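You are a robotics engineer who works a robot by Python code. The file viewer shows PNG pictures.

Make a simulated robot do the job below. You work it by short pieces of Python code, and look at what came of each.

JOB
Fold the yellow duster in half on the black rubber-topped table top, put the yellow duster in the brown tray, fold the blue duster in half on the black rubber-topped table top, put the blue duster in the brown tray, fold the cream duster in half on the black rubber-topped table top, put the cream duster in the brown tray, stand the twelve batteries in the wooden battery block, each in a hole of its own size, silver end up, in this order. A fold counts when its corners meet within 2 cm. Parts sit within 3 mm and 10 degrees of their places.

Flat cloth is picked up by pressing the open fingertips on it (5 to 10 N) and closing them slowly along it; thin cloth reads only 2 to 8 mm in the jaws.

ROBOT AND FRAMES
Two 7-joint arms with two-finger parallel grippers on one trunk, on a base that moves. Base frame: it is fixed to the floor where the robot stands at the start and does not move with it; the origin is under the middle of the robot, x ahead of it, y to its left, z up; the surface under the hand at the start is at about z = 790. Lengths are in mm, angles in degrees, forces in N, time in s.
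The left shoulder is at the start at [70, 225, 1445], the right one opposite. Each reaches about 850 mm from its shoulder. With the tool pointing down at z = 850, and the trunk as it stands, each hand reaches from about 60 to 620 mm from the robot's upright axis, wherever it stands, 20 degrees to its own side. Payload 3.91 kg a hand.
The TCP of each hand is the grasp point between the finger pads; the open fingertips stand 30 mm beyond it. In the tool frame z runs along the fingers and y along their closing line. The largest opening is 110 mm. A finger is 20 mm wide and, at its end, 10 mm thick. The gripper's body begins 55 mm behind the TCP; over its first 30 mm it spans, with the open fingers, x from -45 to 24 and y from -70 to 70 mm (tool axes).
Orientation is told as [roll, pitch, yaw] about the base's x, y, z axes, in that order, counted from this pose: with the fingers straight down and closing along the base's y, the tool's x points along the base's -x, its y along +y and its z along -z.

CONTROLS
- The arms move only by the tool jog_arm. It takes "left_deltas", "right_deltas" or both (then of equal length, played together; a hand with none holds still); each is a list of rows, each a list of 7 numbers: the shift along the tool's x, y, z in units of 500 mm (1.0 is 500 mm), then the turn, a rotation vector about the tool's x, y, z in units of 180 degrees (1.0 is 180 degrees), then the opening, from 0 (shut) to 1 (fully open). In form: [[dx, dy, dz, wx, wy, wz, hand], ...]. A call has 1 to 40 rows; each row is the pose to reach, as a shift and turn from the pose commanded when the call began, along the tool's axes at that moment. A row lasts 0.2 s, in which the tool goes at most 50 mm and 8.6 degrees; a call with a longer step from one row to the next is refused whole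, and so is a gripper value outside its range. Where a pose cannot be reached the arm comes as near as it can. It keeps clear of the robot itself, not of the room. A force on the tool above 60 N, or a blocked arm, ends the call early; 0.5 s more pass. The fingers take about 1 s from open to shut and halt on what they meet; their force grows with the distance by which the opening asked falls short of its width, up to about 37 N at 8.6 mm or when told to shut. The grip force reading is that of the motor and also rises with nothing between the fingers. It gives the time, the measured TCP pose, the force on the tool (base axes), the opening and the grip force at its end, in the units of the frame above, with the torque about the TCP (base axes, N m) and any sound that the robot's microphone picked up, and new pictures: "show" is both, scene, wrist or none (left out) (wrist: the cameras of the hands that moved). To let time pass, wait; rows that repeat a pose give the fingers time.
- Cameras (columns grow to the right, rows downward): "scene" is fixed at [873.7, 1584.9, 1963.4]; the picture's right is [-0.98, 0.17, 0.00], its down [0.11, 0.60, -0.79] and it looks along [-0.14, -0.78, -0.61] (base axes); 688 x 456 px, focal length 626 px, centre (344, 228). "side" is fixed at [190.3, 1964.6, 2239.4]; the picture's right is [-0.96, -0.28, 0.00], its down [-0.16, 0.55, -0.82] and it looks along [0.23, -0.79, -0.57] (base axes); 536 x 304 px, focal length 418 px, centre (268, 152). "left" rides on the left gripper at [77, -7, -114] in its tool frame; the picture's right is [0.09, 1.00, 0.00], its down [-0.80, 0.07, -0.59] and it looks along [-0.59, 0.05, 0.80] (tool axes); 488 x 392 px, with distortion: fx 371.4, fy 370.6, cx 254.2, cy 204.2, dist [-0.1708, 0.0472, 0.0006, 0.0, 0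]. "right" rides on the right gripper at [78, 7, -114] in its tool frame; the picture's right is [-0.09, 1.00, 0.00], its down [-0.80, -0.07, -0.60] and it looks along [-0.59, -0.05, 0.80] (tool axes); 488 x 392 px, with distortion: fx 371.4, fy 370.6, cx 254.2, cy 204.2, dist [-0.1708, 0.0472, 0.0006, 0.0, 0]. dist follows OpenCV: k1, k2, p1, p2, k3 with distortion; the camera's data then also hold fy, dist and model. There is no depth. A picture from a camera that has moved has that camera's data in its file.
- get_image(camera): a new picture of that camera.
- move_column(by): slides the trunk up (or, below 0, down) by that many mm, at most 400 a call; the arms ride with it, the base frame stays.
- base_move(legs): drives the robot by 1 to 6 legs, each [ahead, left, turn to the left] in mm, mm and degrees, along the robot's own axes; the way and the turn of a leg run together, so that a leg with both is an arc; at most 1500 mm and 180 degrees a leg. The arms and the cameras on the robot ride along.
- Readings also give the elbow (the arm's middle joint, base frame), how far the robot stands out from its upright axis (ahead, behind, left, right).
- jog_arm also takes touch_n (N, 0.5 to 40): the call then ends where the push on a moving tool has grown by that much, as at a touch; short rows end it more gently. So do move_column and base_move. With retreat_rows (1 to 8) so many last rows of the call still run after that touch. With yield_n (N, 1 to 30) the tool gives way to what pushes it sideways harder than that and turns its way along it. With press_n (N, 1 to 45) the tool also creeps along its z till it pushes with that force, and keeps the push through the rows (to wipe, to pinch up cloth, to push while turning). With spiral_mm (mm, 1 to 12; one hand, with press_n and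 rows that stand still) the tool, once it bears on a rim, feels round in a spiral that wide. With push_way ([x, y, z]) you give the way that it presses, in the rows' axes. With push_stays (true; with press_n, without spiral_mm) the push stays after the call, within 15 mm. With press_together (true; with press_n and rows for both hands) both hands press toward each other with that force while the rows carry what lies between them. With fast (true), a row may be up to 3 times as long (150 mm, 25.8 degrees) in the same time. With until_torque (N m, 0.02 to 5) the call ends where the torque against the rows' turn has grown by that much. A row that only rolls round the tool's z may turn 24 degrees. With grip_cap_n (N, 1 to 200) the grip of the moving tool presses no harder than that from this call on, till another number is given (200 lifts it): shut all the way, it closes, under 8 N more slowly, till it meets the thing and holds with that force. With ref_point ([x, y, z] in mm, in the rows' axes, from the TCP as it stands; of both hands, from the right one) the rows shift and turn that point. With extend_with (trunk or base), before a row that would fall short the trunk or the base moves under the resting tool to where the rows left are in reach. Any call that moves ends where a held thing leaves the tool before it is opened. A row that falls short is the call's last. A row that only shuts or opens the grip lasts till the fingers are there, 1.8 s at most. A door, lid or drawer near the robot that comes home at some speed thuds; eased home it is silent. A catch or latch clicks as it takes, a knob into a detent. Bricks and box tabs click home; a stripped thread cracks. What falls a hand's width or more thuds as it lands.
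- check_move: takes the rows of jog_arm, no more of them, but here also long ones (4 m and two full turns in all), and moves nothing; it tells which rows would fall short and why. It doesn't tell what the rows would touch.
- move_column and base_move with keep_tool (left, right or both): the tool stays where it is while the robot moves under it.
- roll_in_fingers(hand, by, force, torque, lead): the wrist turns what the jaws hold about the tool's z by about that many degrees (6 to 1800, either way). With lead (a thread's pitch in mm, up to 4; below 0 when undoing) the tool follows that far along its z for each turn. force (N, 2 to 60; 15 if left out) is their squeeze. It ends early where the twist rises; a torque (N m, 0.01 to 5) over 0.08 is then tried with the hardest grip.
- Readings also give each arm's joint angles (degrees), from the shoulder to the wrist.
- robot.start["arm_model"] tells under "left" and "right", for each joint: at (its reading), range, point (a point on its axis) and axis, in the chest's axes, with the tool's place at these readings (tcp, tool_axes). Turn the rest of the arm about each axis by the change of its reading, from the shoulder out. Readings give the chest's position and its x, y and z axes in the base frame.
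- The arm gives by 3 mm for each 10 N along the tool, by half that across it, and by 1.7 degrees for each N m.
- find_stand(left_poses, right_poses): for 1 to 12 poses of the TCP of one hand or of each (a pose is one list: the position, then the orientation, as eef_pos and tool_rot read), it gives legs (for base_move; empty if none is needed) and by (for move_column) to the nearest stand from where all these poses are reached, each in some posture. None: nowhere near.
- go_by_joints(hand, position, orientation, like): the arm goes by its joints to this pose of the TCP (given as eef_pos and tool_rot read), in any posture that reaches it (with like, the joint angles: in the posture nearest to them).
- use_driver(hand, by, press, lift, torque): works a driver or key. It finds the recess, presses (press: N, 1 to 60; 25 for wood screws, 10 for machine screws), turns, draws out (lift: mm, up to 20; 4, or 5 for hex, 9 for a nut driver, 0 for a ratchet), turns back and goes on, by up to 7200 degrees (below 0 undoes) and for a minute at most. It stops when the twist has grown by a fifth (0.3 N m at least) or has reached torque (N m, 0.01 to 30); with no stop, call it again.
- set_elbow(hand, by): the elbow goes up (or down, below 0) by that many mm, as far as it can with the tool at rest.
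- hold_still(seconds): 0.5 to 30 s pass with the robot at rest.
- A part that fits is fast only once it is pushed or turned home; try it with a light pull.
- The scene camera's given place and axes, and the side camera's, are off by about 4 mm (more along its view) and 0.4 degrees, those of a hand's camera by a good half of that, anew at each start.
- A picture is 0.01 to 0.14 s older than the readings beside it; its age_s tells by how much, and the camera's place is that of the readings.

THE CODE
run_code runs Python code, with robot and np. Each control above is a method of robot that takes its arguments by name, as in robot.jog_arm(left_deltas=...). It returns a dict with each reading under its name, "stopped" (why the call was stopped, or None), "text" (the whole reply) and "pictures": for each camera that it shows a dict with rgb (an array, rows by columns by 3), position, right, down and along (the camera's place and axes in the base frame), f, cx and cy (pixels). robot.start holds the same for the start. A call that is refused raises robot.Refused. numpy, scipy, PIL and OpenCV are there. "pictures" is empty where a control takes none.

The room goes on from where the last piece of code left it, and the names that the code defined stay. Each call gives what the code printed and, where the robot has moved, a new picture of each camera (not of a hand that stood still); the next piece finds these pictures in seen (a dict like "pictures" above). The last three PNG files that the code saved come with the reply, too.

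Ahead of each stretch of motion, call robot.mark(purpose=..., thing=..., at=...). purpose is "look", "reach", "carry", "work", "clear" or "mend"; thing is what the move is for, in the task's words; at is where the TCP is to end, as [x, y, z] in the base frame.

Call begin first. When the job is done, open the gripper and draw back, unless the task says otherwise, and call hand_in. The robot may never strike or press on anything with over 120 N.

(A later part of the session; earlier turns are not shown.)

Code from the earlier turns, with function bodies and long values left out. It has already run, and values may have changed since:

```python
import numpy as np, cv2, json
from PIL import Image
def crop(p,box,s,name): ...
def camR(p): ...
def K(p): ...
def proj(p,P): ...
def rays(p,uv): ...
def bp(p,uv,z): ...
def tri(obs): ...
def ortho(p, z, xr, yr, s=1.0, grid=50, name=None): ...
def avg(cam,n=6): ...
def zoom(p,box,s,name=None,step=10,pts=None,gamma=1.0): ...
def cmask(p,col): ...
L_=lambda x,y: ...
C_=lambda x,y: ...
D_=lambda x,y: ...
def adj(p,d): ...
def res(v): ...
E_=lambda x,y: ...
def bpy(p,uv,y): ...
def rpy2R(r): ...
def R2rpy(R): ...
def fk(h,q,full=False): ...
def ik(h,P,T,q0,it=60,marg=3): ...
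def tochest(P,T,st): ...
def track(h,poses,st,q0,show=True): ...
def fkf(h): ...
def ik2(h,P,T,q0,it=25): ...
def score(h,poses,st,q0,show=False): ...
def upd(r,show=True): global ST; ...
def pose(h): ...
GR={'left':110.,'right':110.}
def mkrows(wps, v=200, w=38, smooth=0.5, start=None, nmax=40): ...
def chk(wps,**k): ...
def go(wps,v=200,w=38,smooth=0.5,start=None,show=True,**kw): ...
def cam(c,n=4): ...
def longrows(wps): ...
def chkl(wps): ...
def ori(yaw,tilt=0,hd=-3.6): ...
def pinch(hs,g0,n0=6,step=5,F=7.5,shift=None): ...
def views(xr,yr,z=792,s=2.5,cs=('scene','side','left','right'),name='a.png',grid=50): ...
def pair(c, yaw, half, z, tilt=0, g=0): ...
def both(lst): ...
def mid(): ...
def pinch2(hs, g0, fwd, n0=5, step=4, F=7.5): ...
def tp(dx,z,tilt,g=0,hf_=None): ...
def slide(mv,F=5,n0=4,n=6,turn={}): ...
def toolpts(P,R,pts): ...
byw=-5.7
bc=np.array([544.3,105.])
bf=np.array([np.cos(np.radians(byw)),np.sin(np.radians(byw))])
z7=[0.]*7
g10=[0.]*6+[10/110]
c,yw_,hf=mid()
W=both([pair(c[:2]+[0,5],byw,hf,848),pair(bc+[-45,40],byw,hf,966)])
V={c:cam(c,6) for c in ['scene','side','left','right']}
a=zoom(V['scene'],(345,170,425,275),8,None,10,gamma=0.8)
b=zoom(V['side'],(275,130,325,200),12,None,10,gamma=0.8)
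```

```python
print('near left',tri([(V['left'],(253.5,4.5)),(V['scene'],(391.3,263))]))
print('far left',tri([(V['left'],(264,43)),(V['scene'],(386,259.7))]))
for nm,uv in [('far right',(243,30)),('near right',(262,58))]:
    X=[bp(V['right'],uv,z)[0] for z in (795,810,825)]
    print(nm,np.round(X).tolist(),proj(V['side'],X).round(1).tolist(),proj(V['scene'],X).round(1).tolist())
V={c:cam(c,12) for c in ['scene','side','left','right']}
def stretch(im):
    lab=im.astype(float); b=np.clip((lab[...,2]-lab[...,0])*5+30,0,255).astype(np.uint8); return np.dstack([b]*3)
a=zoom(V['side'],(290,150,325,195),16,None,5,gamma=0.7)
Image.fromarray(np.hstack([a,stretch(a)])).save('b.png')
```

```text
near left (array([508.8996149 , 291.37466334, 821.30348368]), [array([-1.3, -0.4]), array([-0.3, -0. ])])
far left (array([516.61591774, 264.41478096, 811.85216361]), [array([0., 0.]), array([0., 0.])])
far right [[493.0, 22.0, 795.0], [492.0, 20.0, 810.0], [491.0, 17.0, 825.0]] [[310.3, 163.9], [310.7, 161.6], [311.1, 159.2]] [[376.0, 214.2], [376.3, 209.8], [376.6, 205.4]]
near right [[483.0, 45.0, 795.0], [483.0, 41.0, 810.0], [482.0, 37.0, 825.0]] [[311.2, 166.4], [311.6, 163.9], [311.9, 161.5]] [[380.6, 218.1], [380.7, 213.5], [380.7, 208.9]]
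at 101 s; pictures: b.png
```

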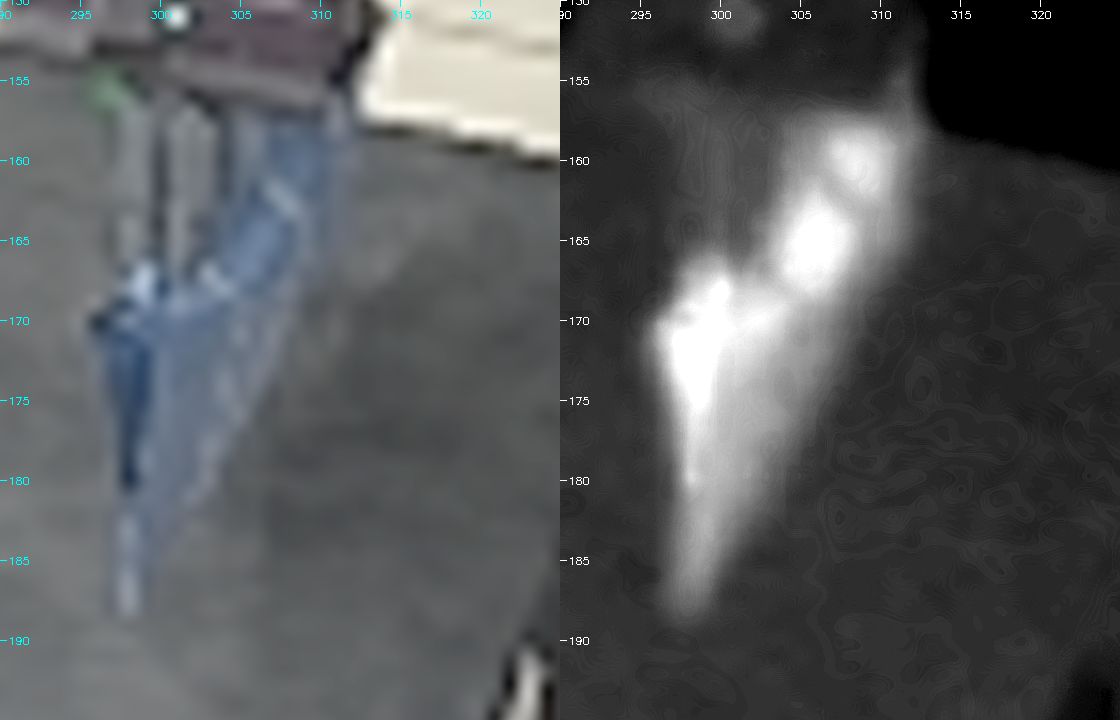

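```python
c,yw_,hf=mid(); print(c,yw_,hf)
W=both([pair(c[:2]+bf*dx,byw,hf,z) for dx,z in [(33,947),(58,927),(98,885),(138,842),(148,827)]])
r=chk(W,v=90)
if 'every row' in r['text']:
    robot.mark(purpose='work',thing='blue duster',at=list(map(float,W['left'][-1][0])))
    go(W,v=[90,90,100,100,60])
    V=views((460,740),(-30,310),s=2)
```

```text
[498.8  146.35 962.45] -5.935315651762822 97.67360185843461
rows 14 check: every row is in reach
t 104.0 stopped: None base [271.8, 275.1, -3.9] chest [276.8, 275.3, 1384.7]
  left [656.7 228.8 827.6] [  0.   -0.1 -95.7] F [-0.2 -0.5  2.5] gap 2.5 grip 12.7 q [  68.    0. -121.   70.  -54.  -12.   71.]
  right [636.2  34.3 827.3] [-0.1 -0.1 84.2] F [-0.9  3.8  2.4] gap 2.5 grip 10.6 q [-12.   4.   1.  94. -25. -81. -64.]
  TEXT: ["left joints allow a turn about the tool's z of: [260.0, -250.0]", "right joints allow a turn about the tool's z of: [160.0, -200.0]"]
at 104 s; pictures: scene, right, left, side, a.png
```

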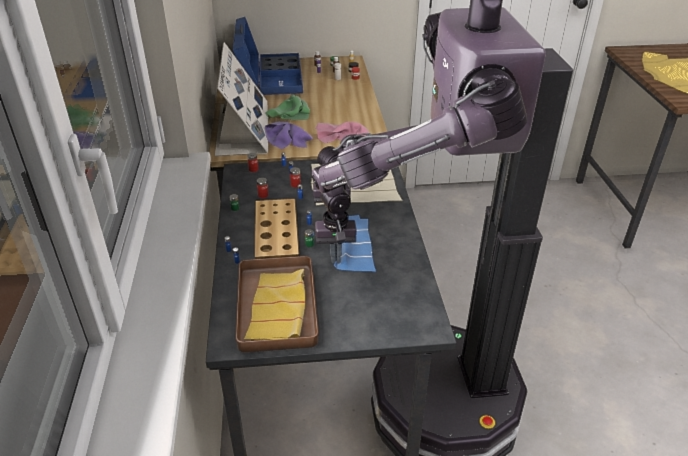

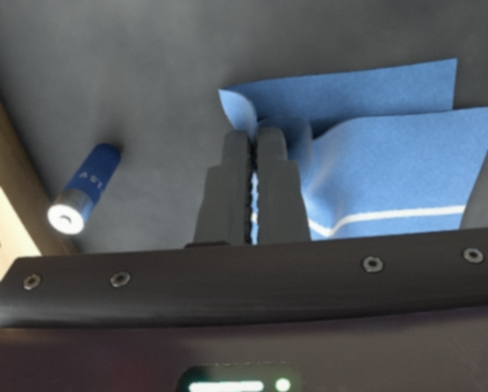

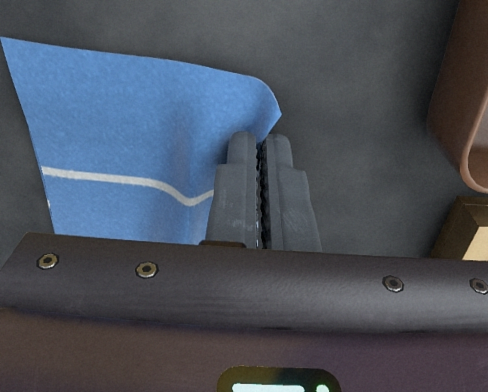

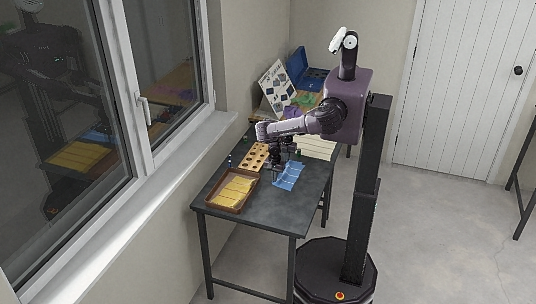

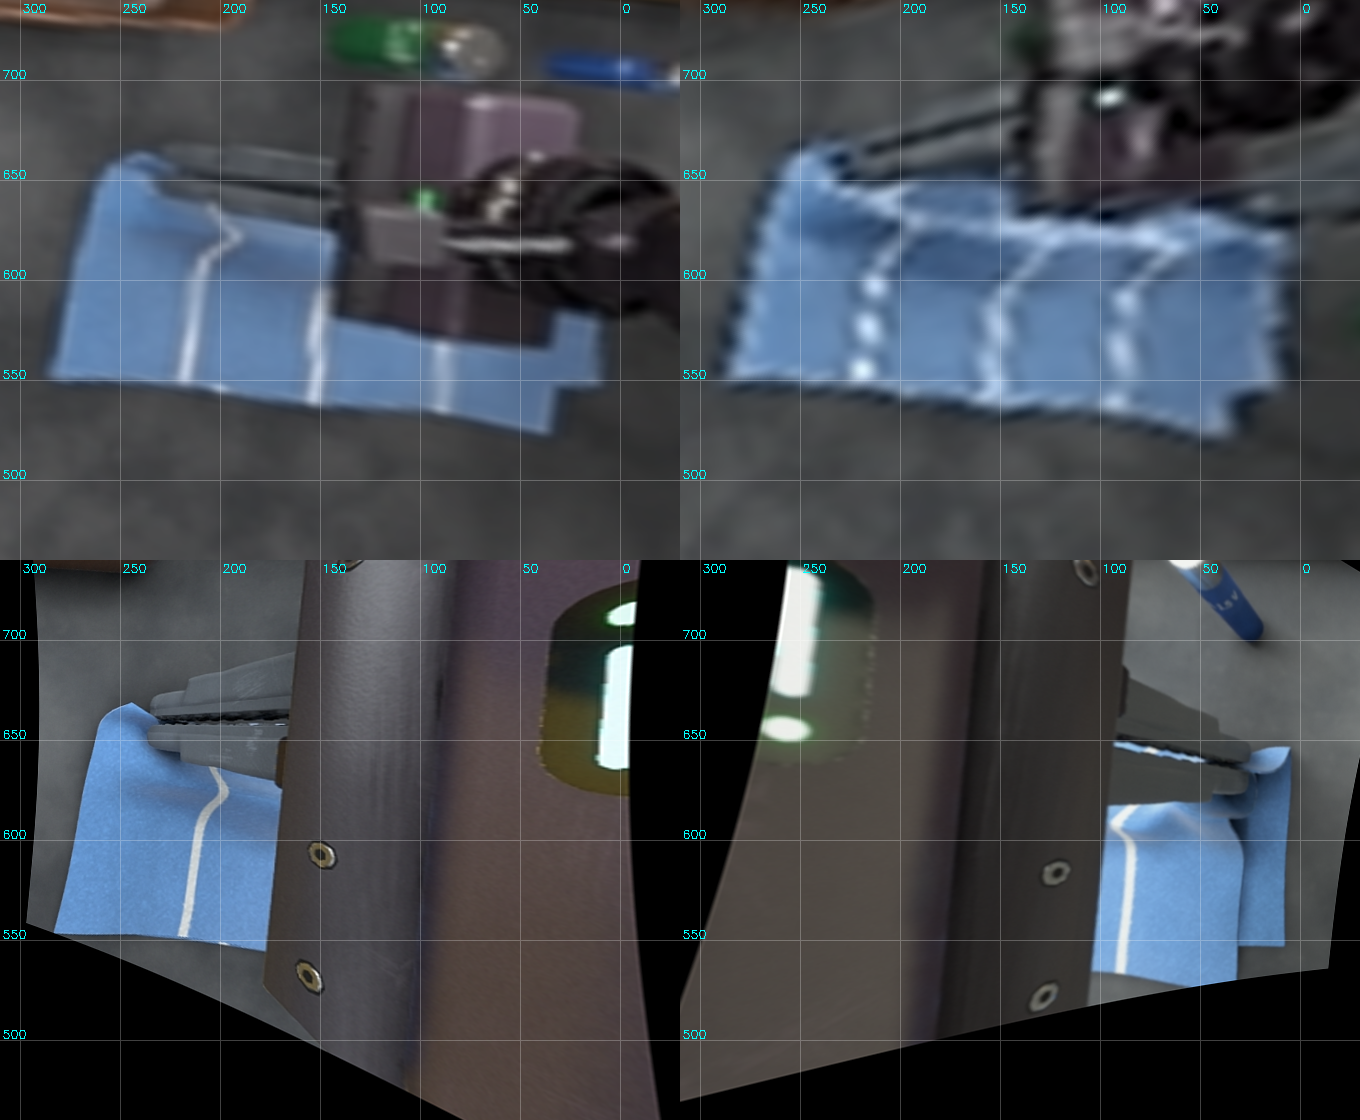

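```python
c,yw_,hf=mid()
robot.mark(purpose='clear',thing='blue duster',at=[590,255,880])
W=both([pair(c[:2]+bf*3,byw,hf,831,0,34),pair(c[:2]+bf*4,byw,hf,872,0,34),pair(c[:2]-bf*55+[0,14],byw,hf+8,885,0,34)])
go(W,v=[8,70,120],smooth=0.3)
V=views((460,740),(-30,310),s=2)
```

```text
t 107.0 stopped: None base [271.8, 275.1, -3.9] chest [276.8, 275.4, 1385.8]
  left [602.5 256.5 884.5] [  0.3   0.  -95.6] F [ 0.9 -0.3  0.7] gap 33.6 grip 0.0 q [  73.    9. -119.   94.  -60.  -19.   82.]
  right [581.4  46.1 884.5] [ 0.2  0.3 84.7] F [ 0.5  0.3 -2. ] gap 33.9 grip 0.0 q [-24.  -0.   3. 112. -28. -89. -63.]
  TEXT: ["left joints allow a turn about the tool's z of: [270.0, -100.0]", "right joints allow a turn about the tool's z of: [320.0, -150.0]"]
at 107 s; pictures: scene, right, left, side, a.png
```

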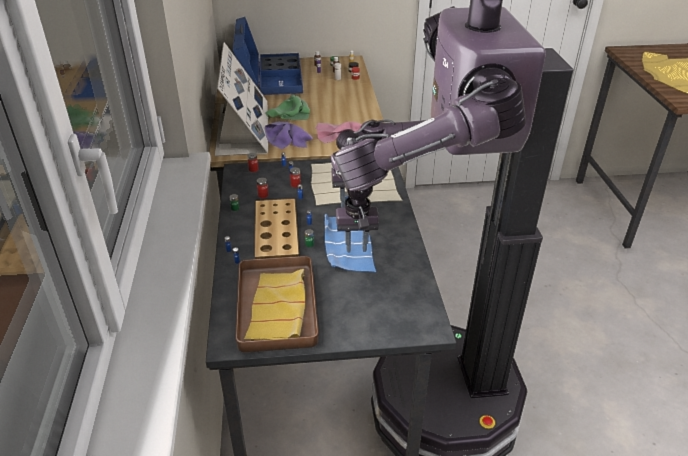

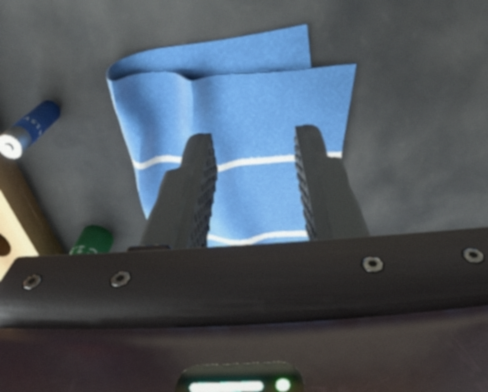

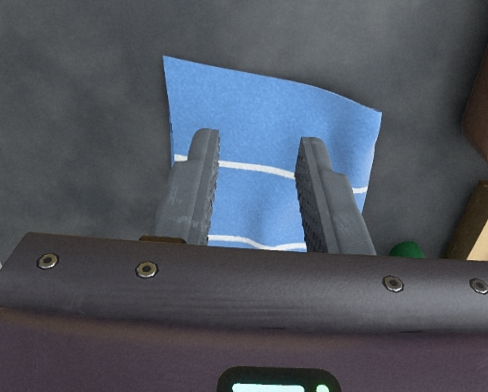

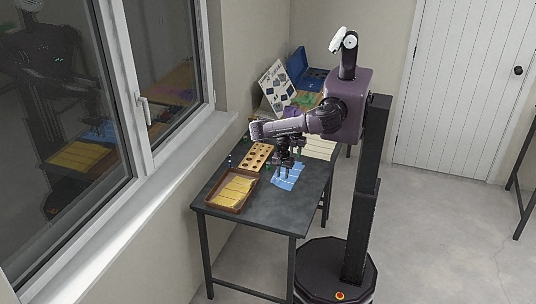

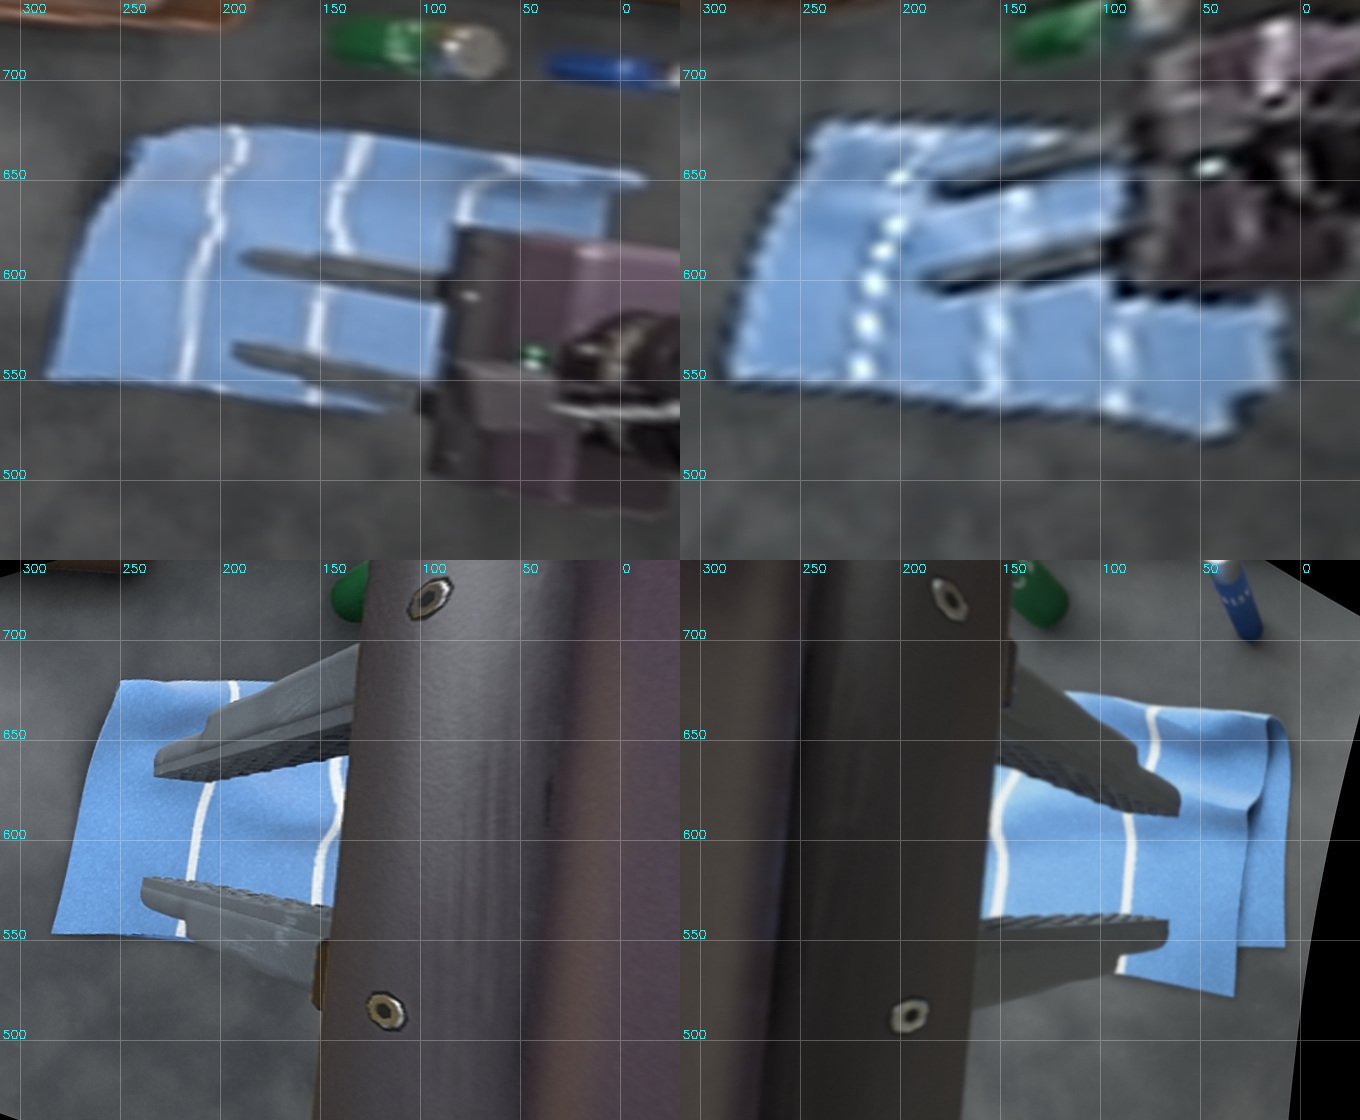

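```python
oL=ori(-98); oR=ori(-8)
W={'left':[((578,274,850),oL,26),((577.2,275,827),oL,26)],'right':[((536,57,850),oR,26),((533,58,827),oR,26)]}
r=chk(W,v=[100,60])
chkl({'left':W['left']+[((620,250,895),ori(-94),0),((592,248,826),ori(-92),0)],'right':W['right']+[((600,45,900),ori(-4),0),((559,44,826),ori(-2),0)]})
if 'every row' in r['text']:
    robot.mark(purpose='mend',thing='blue duster',at=[577,275,822])
    go(W,v=[100,60])
    V={c:cam(c) for c in ['left','right']}
    a=ortho(V['left'],792,(510,640),(220,320),6,10); b=ortho(V['right'],792,(490,620),(-10,110),6,10)
    Image.fromarray(np.hstack([a,b])).save('b.png')
```

```text
rows 17 check: every row is in reach
every row is in reach
t 110.8 stopped: None base [271.8, 275.1, -3.9] chest [276.1, 275.6, 1385.9]
  left [576.6 274.9 827. ] [ -0.3   0.2 -98.2] F [ 1.9 -1.3  2.8] gap 27.6 grip 0.0 q [  67.    8. -125.   89.  -52.  -22.   76.]
  right [533.4  57.9 826.6] [ 0.2 -0.2 -8.1] F [-2.9 -2.1  2.2] gap 24.9 grip 0.0 q [-32.  -0.  -7. 108.  14. -76.  -4.]
  TEXT: ["left joints allow a turn about the tool's z of: [260.0, -290.0]", "right joints allow a turn about the tool's z of: [50.0, -290.0]"]
at 111 s; pictures: scene, right, left, side, b.png
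```

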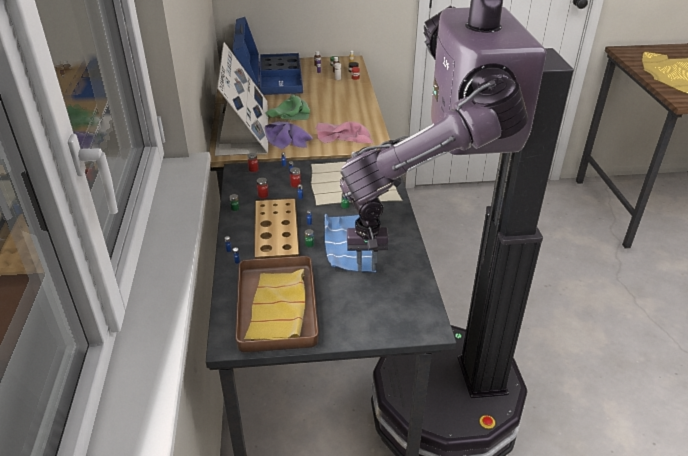

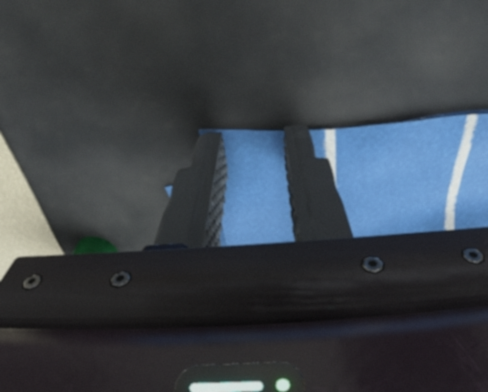

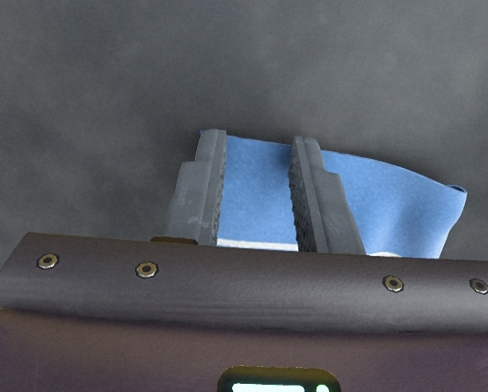

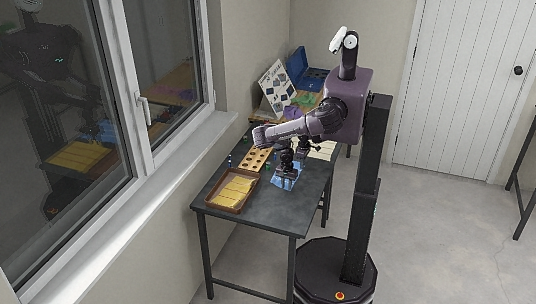

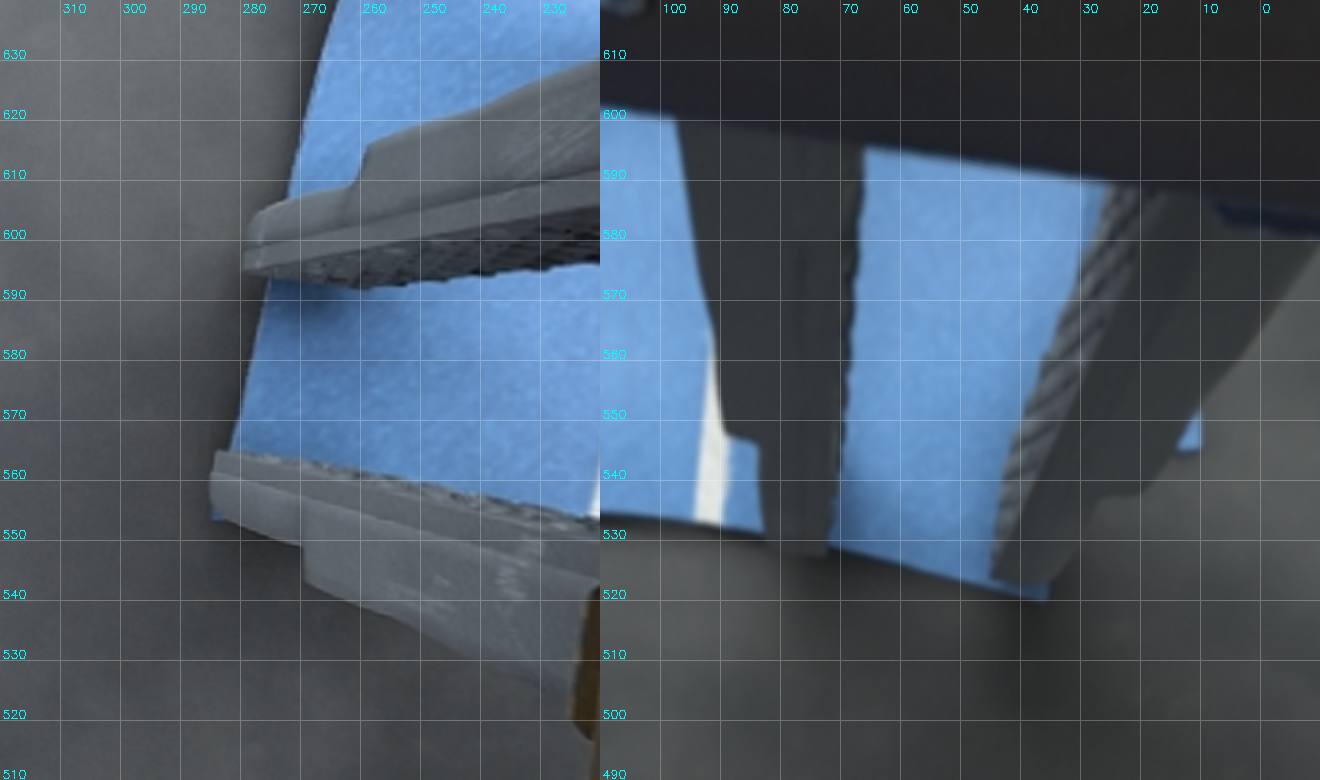

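```python
def pinch3(hs,n0=6,step=4,F=8,shift={},hold=4):
    g0=max(GR[h] for h in hs)
    gs=[g0]*n0+list(np.linspace(g0,14,int(round((g0-14)/step))+1)[1:])+[0]*hold
    gl=[g0]+gs[:-1]; rows={}
    for h in hs:
        _,Rs=pose(h); rr=[]; u=np.array([*shift.get(h,(0,0)),0.])
        for g,g_ in zip(gs,gl):
            d=Rs.T@(u*(g0-max(g_,3))/2)
            rr.append([float(d[0]/500),float(d[1]/500),0.,0.,0.,0.,float(g/110)])
        rows[h+'_deltas']=rr
    r=robot.jog_arm(**rows,press_n=F)
    for h in hs: GR[h]=0.
    return upd(r)
r=pinch3(['left','right'],shift={'right':(0.14,0.99)})
V=views((490,710),(-20,310),s=2.05)
```

```text
t 114.3 stopped: None base [271.8, 275.0, -3.9] chest [274.6, 275.4, 1386.0]
  left [576.4 274.9 821.9] [  0.    0.2 -98.3] F [1.9 1.3 7.8] gap 0.0 grip 28.8 q [  66.    8. -125.   88.  -51.  -22.   75.]
  right [535.1  67.4 822. ] [-0.3 -0.5 -8.4] F [-2.5 -6.7  8.4] gap 1.3 grip 0.1 q [-31.   1. -10. 107.  17. -75.  -3.]
  TEXT: ["left joints allow a turn about the tool's z of: [260.0, -280.0]", "right joints allow a turn about the tool's z of: [50.0, -300.0]"]
at 114 s; pictures: scene, right, left, side, a.png
```

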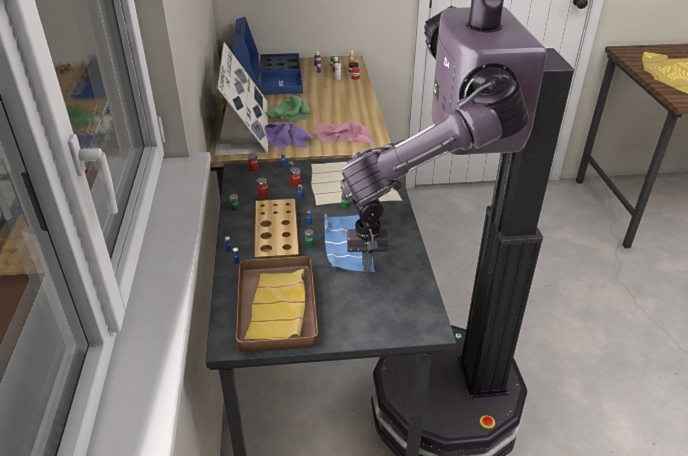

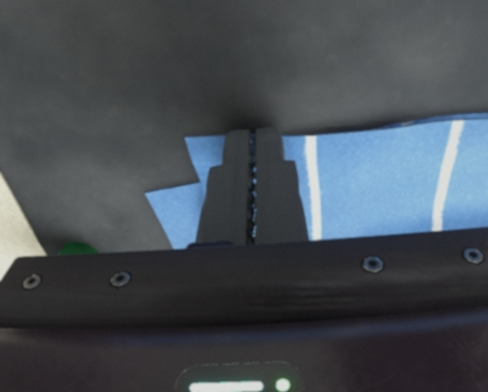

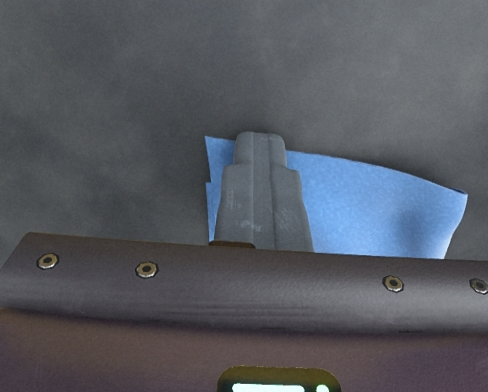

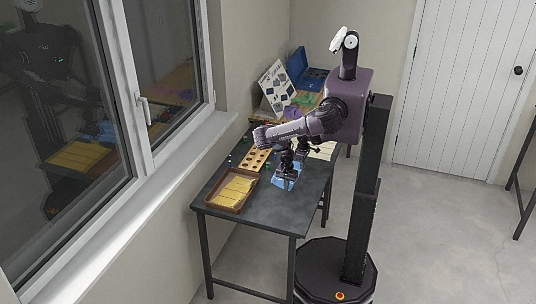

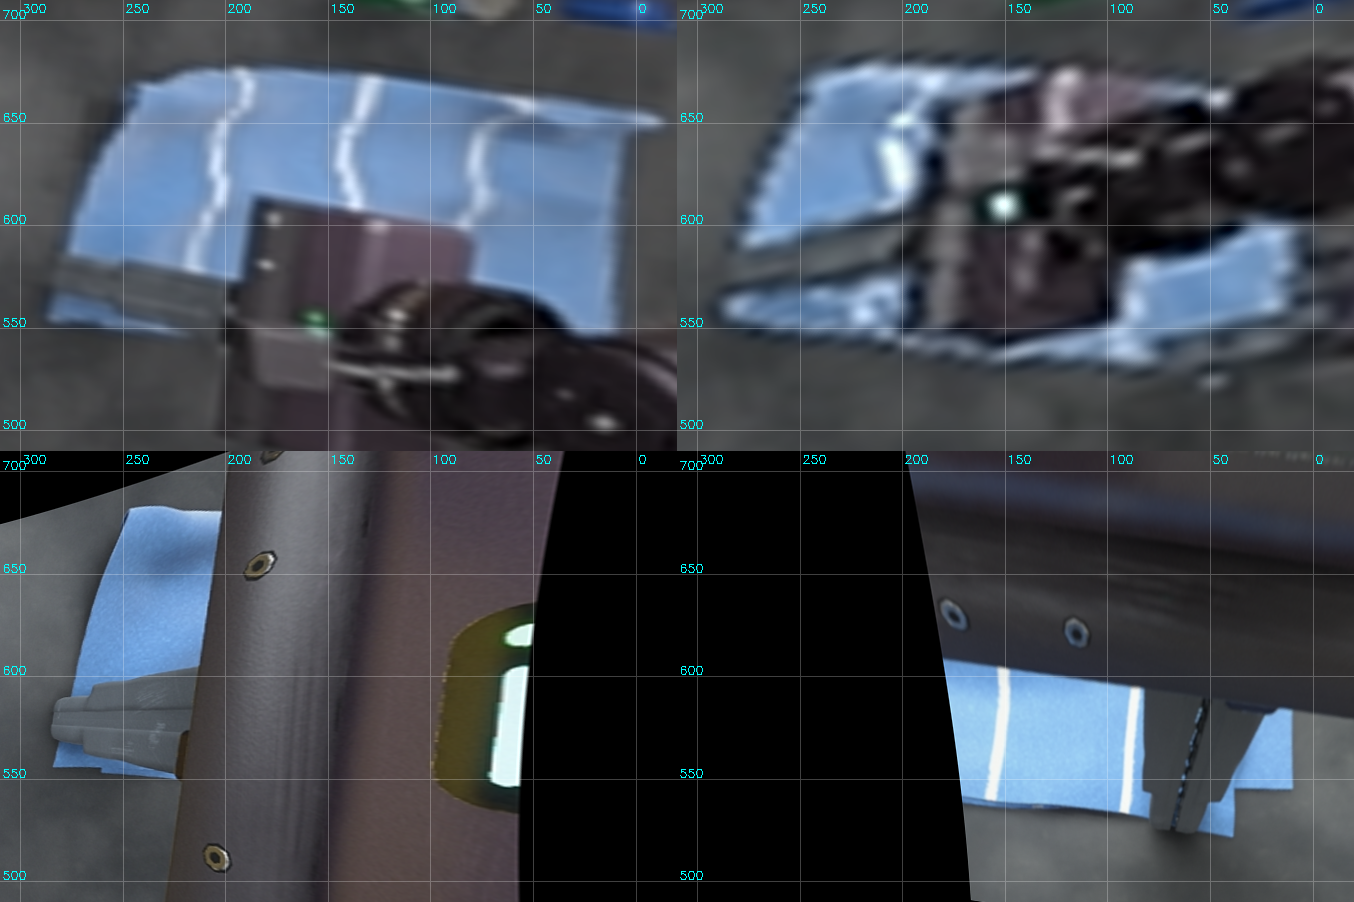

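```python
pl_,Rl=pose('left'); pr_,Rr=pose('right')
W={'left':[(pl_+[0,0,18],Rl,0),((574,241,840),oL,0),((574,241,830),oL,0)],'right':[(pr_+[0,0,18],Rr,0),((566,62,840),oR,0),((566,62,830),oR,0)]}
robot.mark(purpose='mend',thing='blue duster',at=[576,217,823])
go(W,v=[50,80,50],smooth=0.3,show=False)
slide({'left':(2,-23),'right':(23,-24)},F=6,n0=4,n=11,turn={'left':6,'right':6})
V=views((490,730),(-50,300),s=1.95)
```

```text
t 119.6 stopped: None base [271.8, 275.0, -3.9] chest [275.2, 276.5, 1385.9]
  left [576.  219.7 822.8] [ -0.2  -0.2 -91.9] F [2.8 2.7 5.4] gap 0.0 grip 29.4 q [  62.    0. -120.   79.  -56.  -22.   82.]
  right [588.4  41.1 822.4] [ 0.5  0.7 -1.9] F [-2.1  1.2  3. ] gap 0.0 grip 28.4 q [-21.  -2.  -2. 100.   9. -80. -10.]
  TEXT: ["left joints allow a turn about the tool's z of: [270.0, -260.0]", "right joints allow a turn about the tool's z of: [70.0, -280.0]"]
at 120 s; pictures: scene, right, left, side, a.png
```

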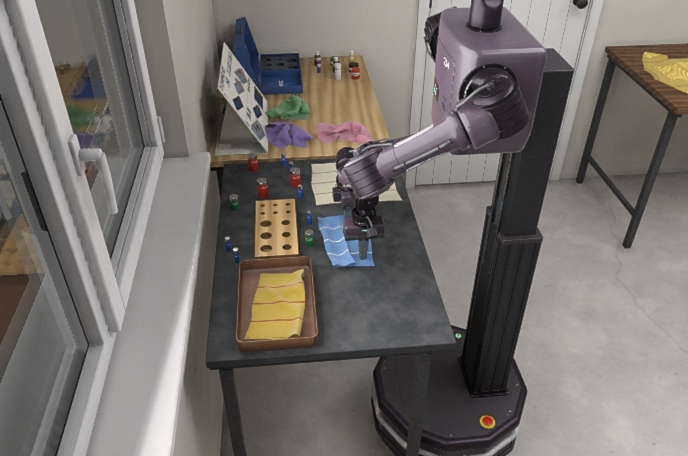

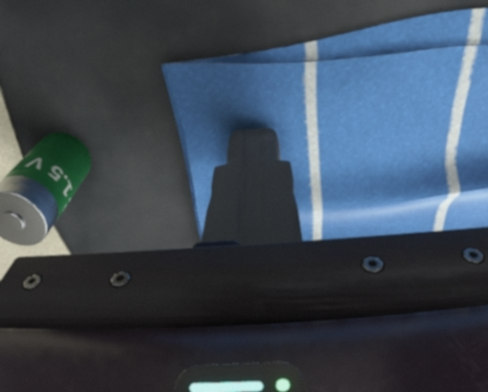

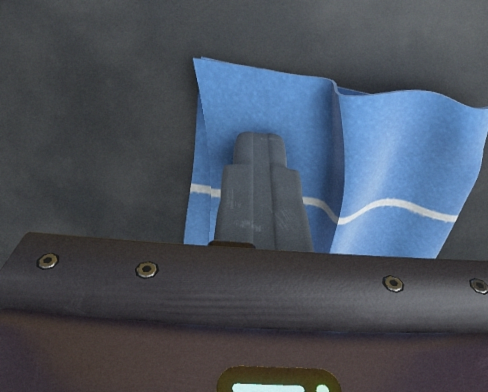

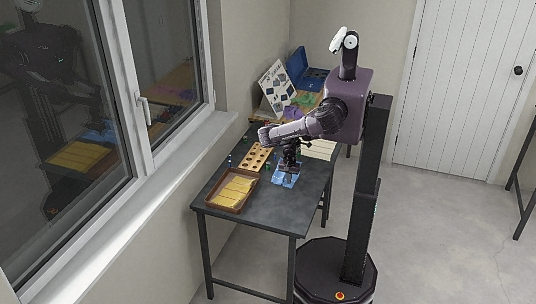

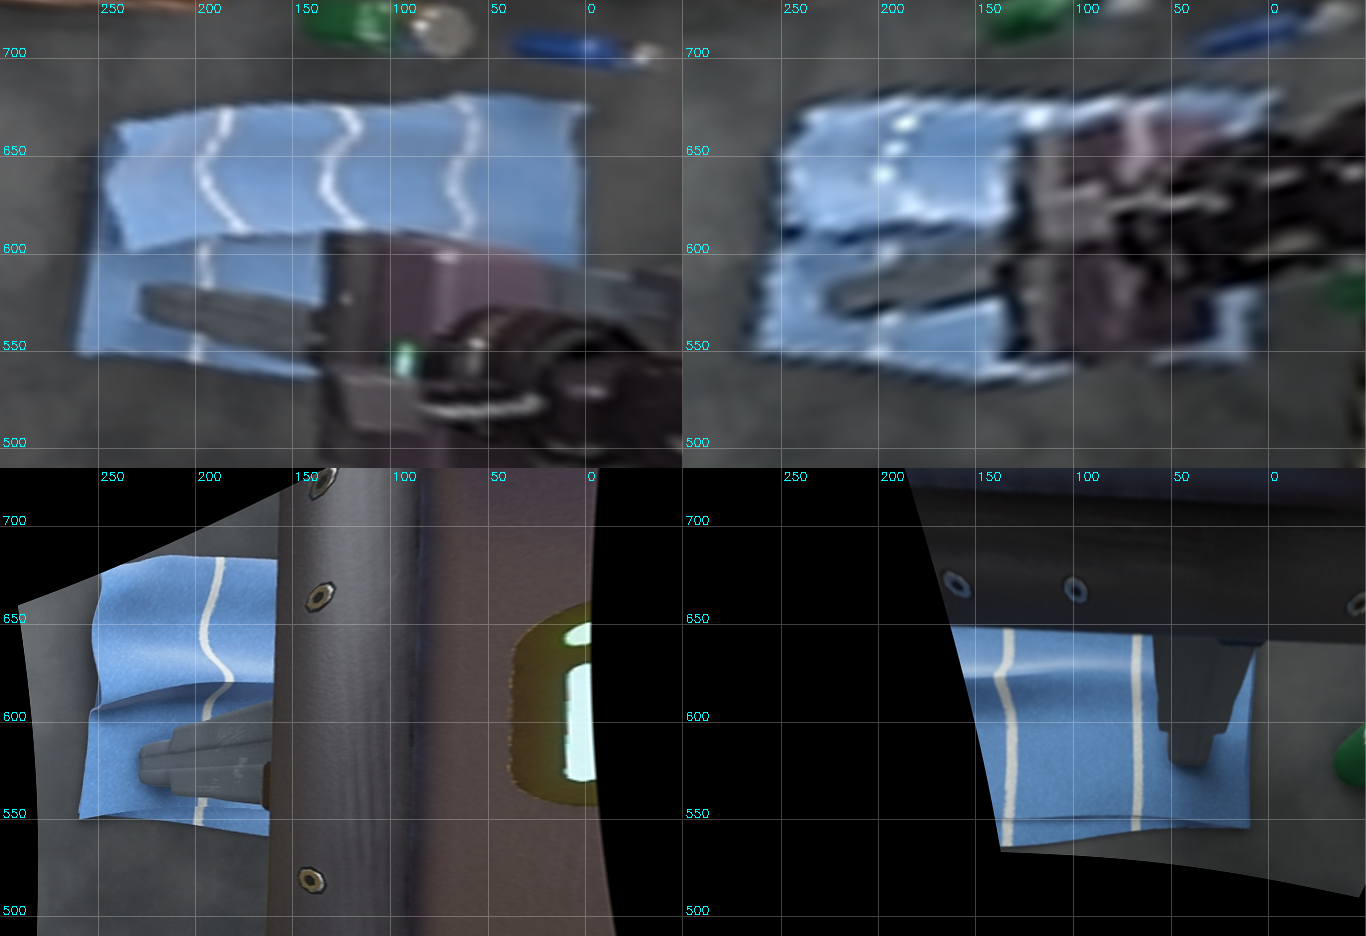

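```python
pl_,Rl=pose('left'); pr_,Rr=pose('right')
oL=ori(-91,4,-1); oR=ori(89,4,-1)
W={'left':[(pl_+[0,0,25],Rl,0),((563,226,856),oL,46),((563,226,840),oL,46)],'right':[(pr_+[0,0,25],Rr,0),((561,44,856),oR,46),((561,44,840),oR,46)]}
r=chk(W,v=[50,80,50])
if 'every row' in r['text']:
    robot.mark(purpose='reach',thing='blue duster',at=[563,226,823])
    go(W,v=[50,80,50],smooth=0.3)
    V=views((490,730),(-50,300),s=1.95)
    a=ortho(V['left'],792,(520,620),(180,280),6.5,10); b=ortho(V['right'],792,(520,620),(-10,90),6.5,10)
    Image.fromarray(np.hstack([a,b])).save('b.png')
```

```text
rows 19 check: every row is in reach
t 123.9 stopped: None base [271.8, 275.1, -3.9] chest [276.1, 274.8, 1385.9]
  left [562.6 224.  838.3] [  3.8   0.3 -91.1] F [ 1.4 -1.   0. ] gap 46.9 grip 0.0 q [  63.    1. -119.   86.  -59.  -29.   88.]
  right [561.5  42.1 837.7] [-4.1  0.2 89.1] F [0.8 1.4 0.8] gap 46.9 grip 0.1 q [-27.  12.  -3. 108. -31. -73. -54.]
  TEXT: ["left joints allow a turn about the tool's z of: [280.0, -270.0]", "right joints allow a turn about the tool's z of: [130.0, -190.0]"]
at 124 s; pictures: scene, right, left, side, a.png, b.png
```

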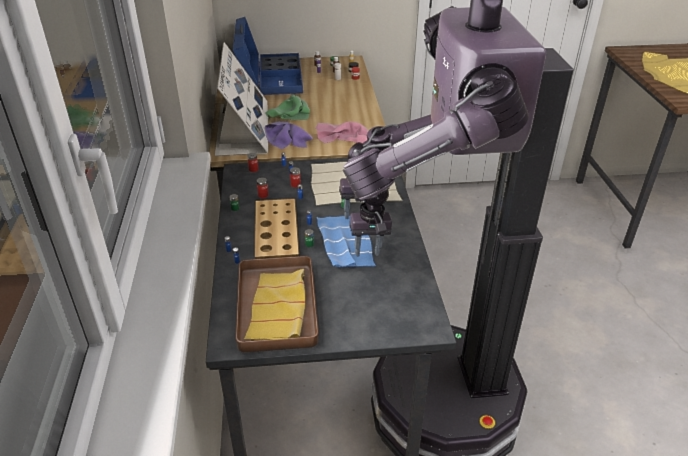

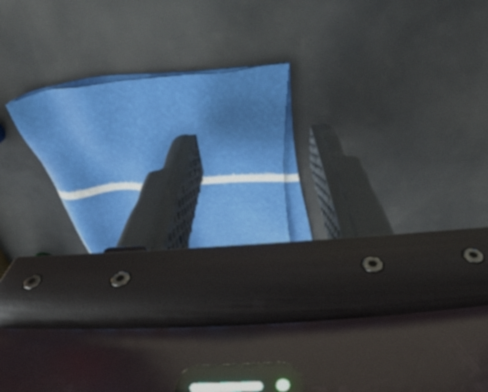

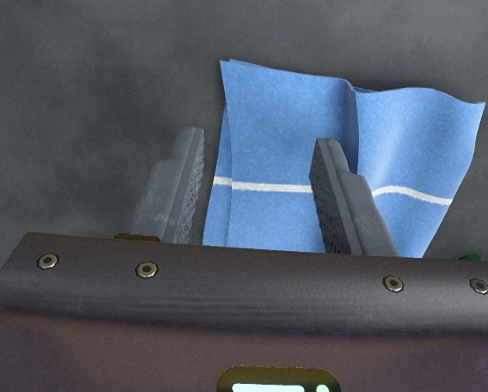

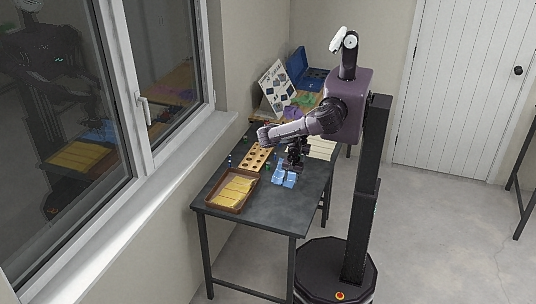

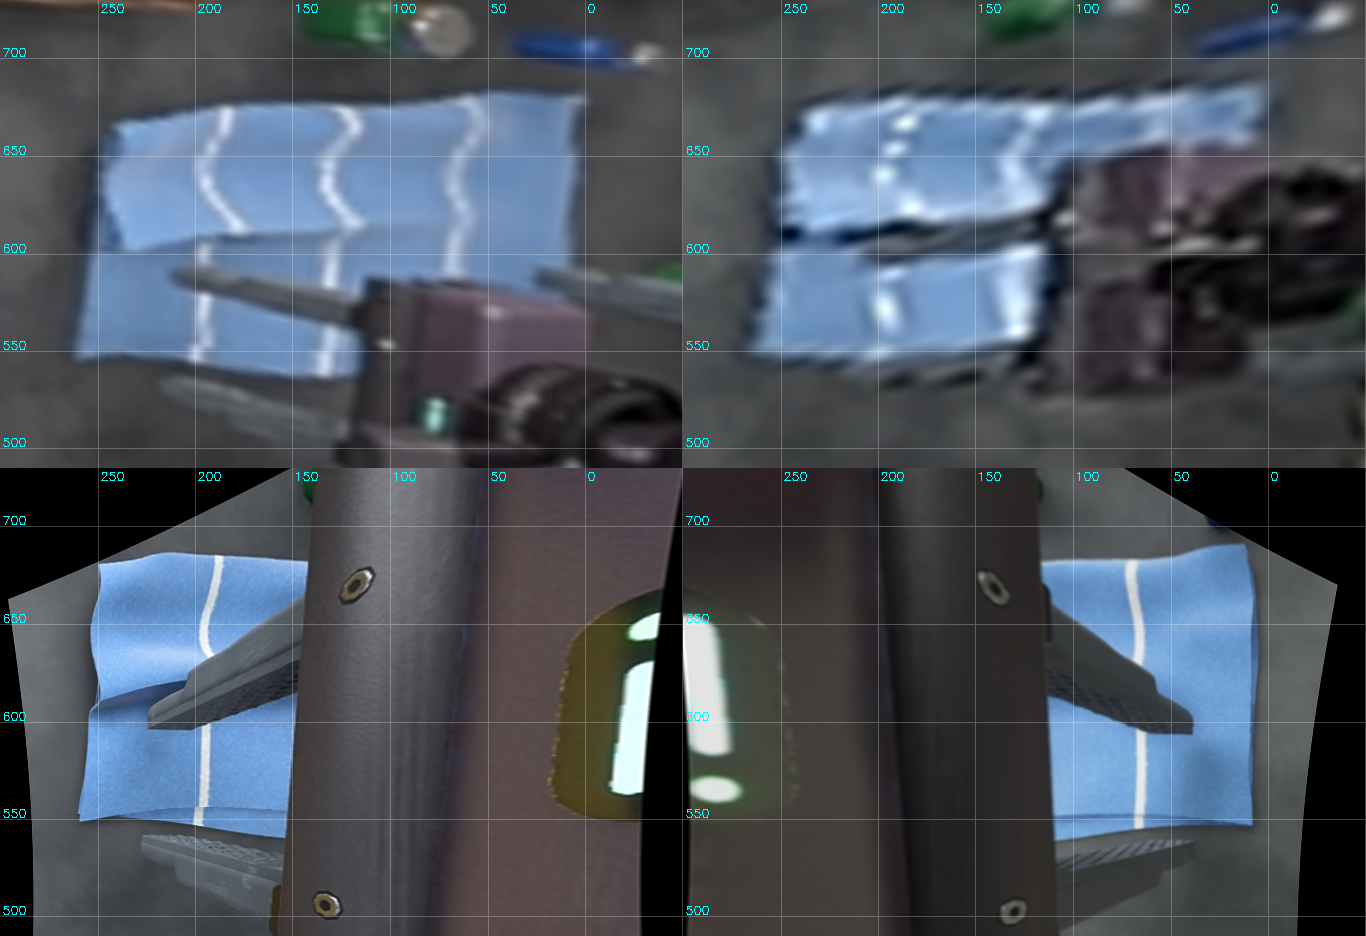

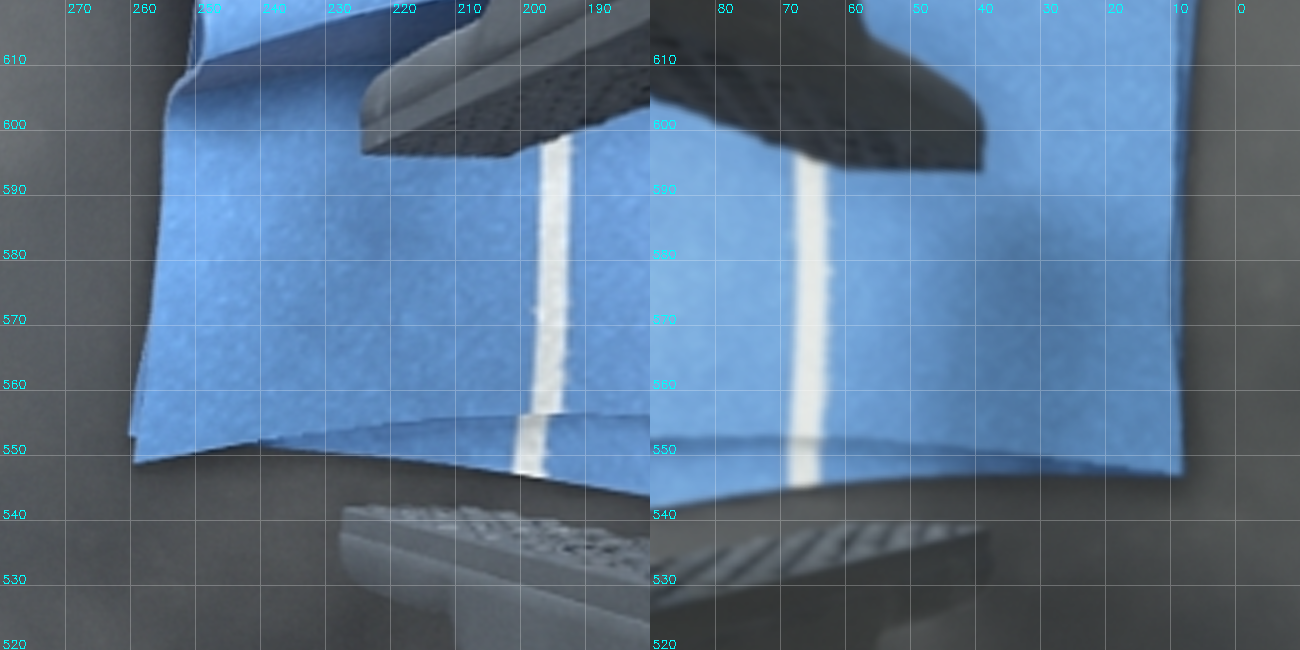

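```python
pl_,Rl=pose('left'); pr_,Rr=pose('right')
go({'left':[((562.6,224,827),oL,46)],'right':[((561.5,42,827),oR,46)]},v=40,smooth=0.2,show=False)
robot.mark(purpose='work',thing='blue duster',at=[584,224,823])
r=pinch3(['left','right'],F=7,shift={'left':(1,-0.017),'right':(1,-0.017)})
V=views((490,730),(-50,300),s=1.95)
a=zoom(V['left'],(170,40,400,250),3,None,20,gamma=0.8); b=zoom(V['right'],(110,40,340,250),3,None,20,gamma=0.7)
Image.fromarray(np.hstack([a,b])).save('b.png')
```

```text
t 129.3 stopped: None base [271.7, 275.1, -3.9] chest [273.3, 275.6, 1386.0]
  left [583.2 223.2 822. ] [  4.1   0.  -90.8] F [-1.6 -1.3  5.2] gap 9.3 grip 35.5 q [  62.    1. -120.   80.  -55.  -27.   82.]
  right [581.9  42.3 821.5] [-4.   0.  88.8] F [-6.1  3.2  7. ] gap 4.3 grip 6.6 q [-22.  12.  -4. 102. -31. -72. -54.]
  TEXT: ["left joints allow a turn about the tool's z of: [270.0, -260.0]", "right joints allow a turn about the tool's z of: [120.0, -200.0]"]
at 129 s; pictures: scene, right, left, side, a.png, b.png
```

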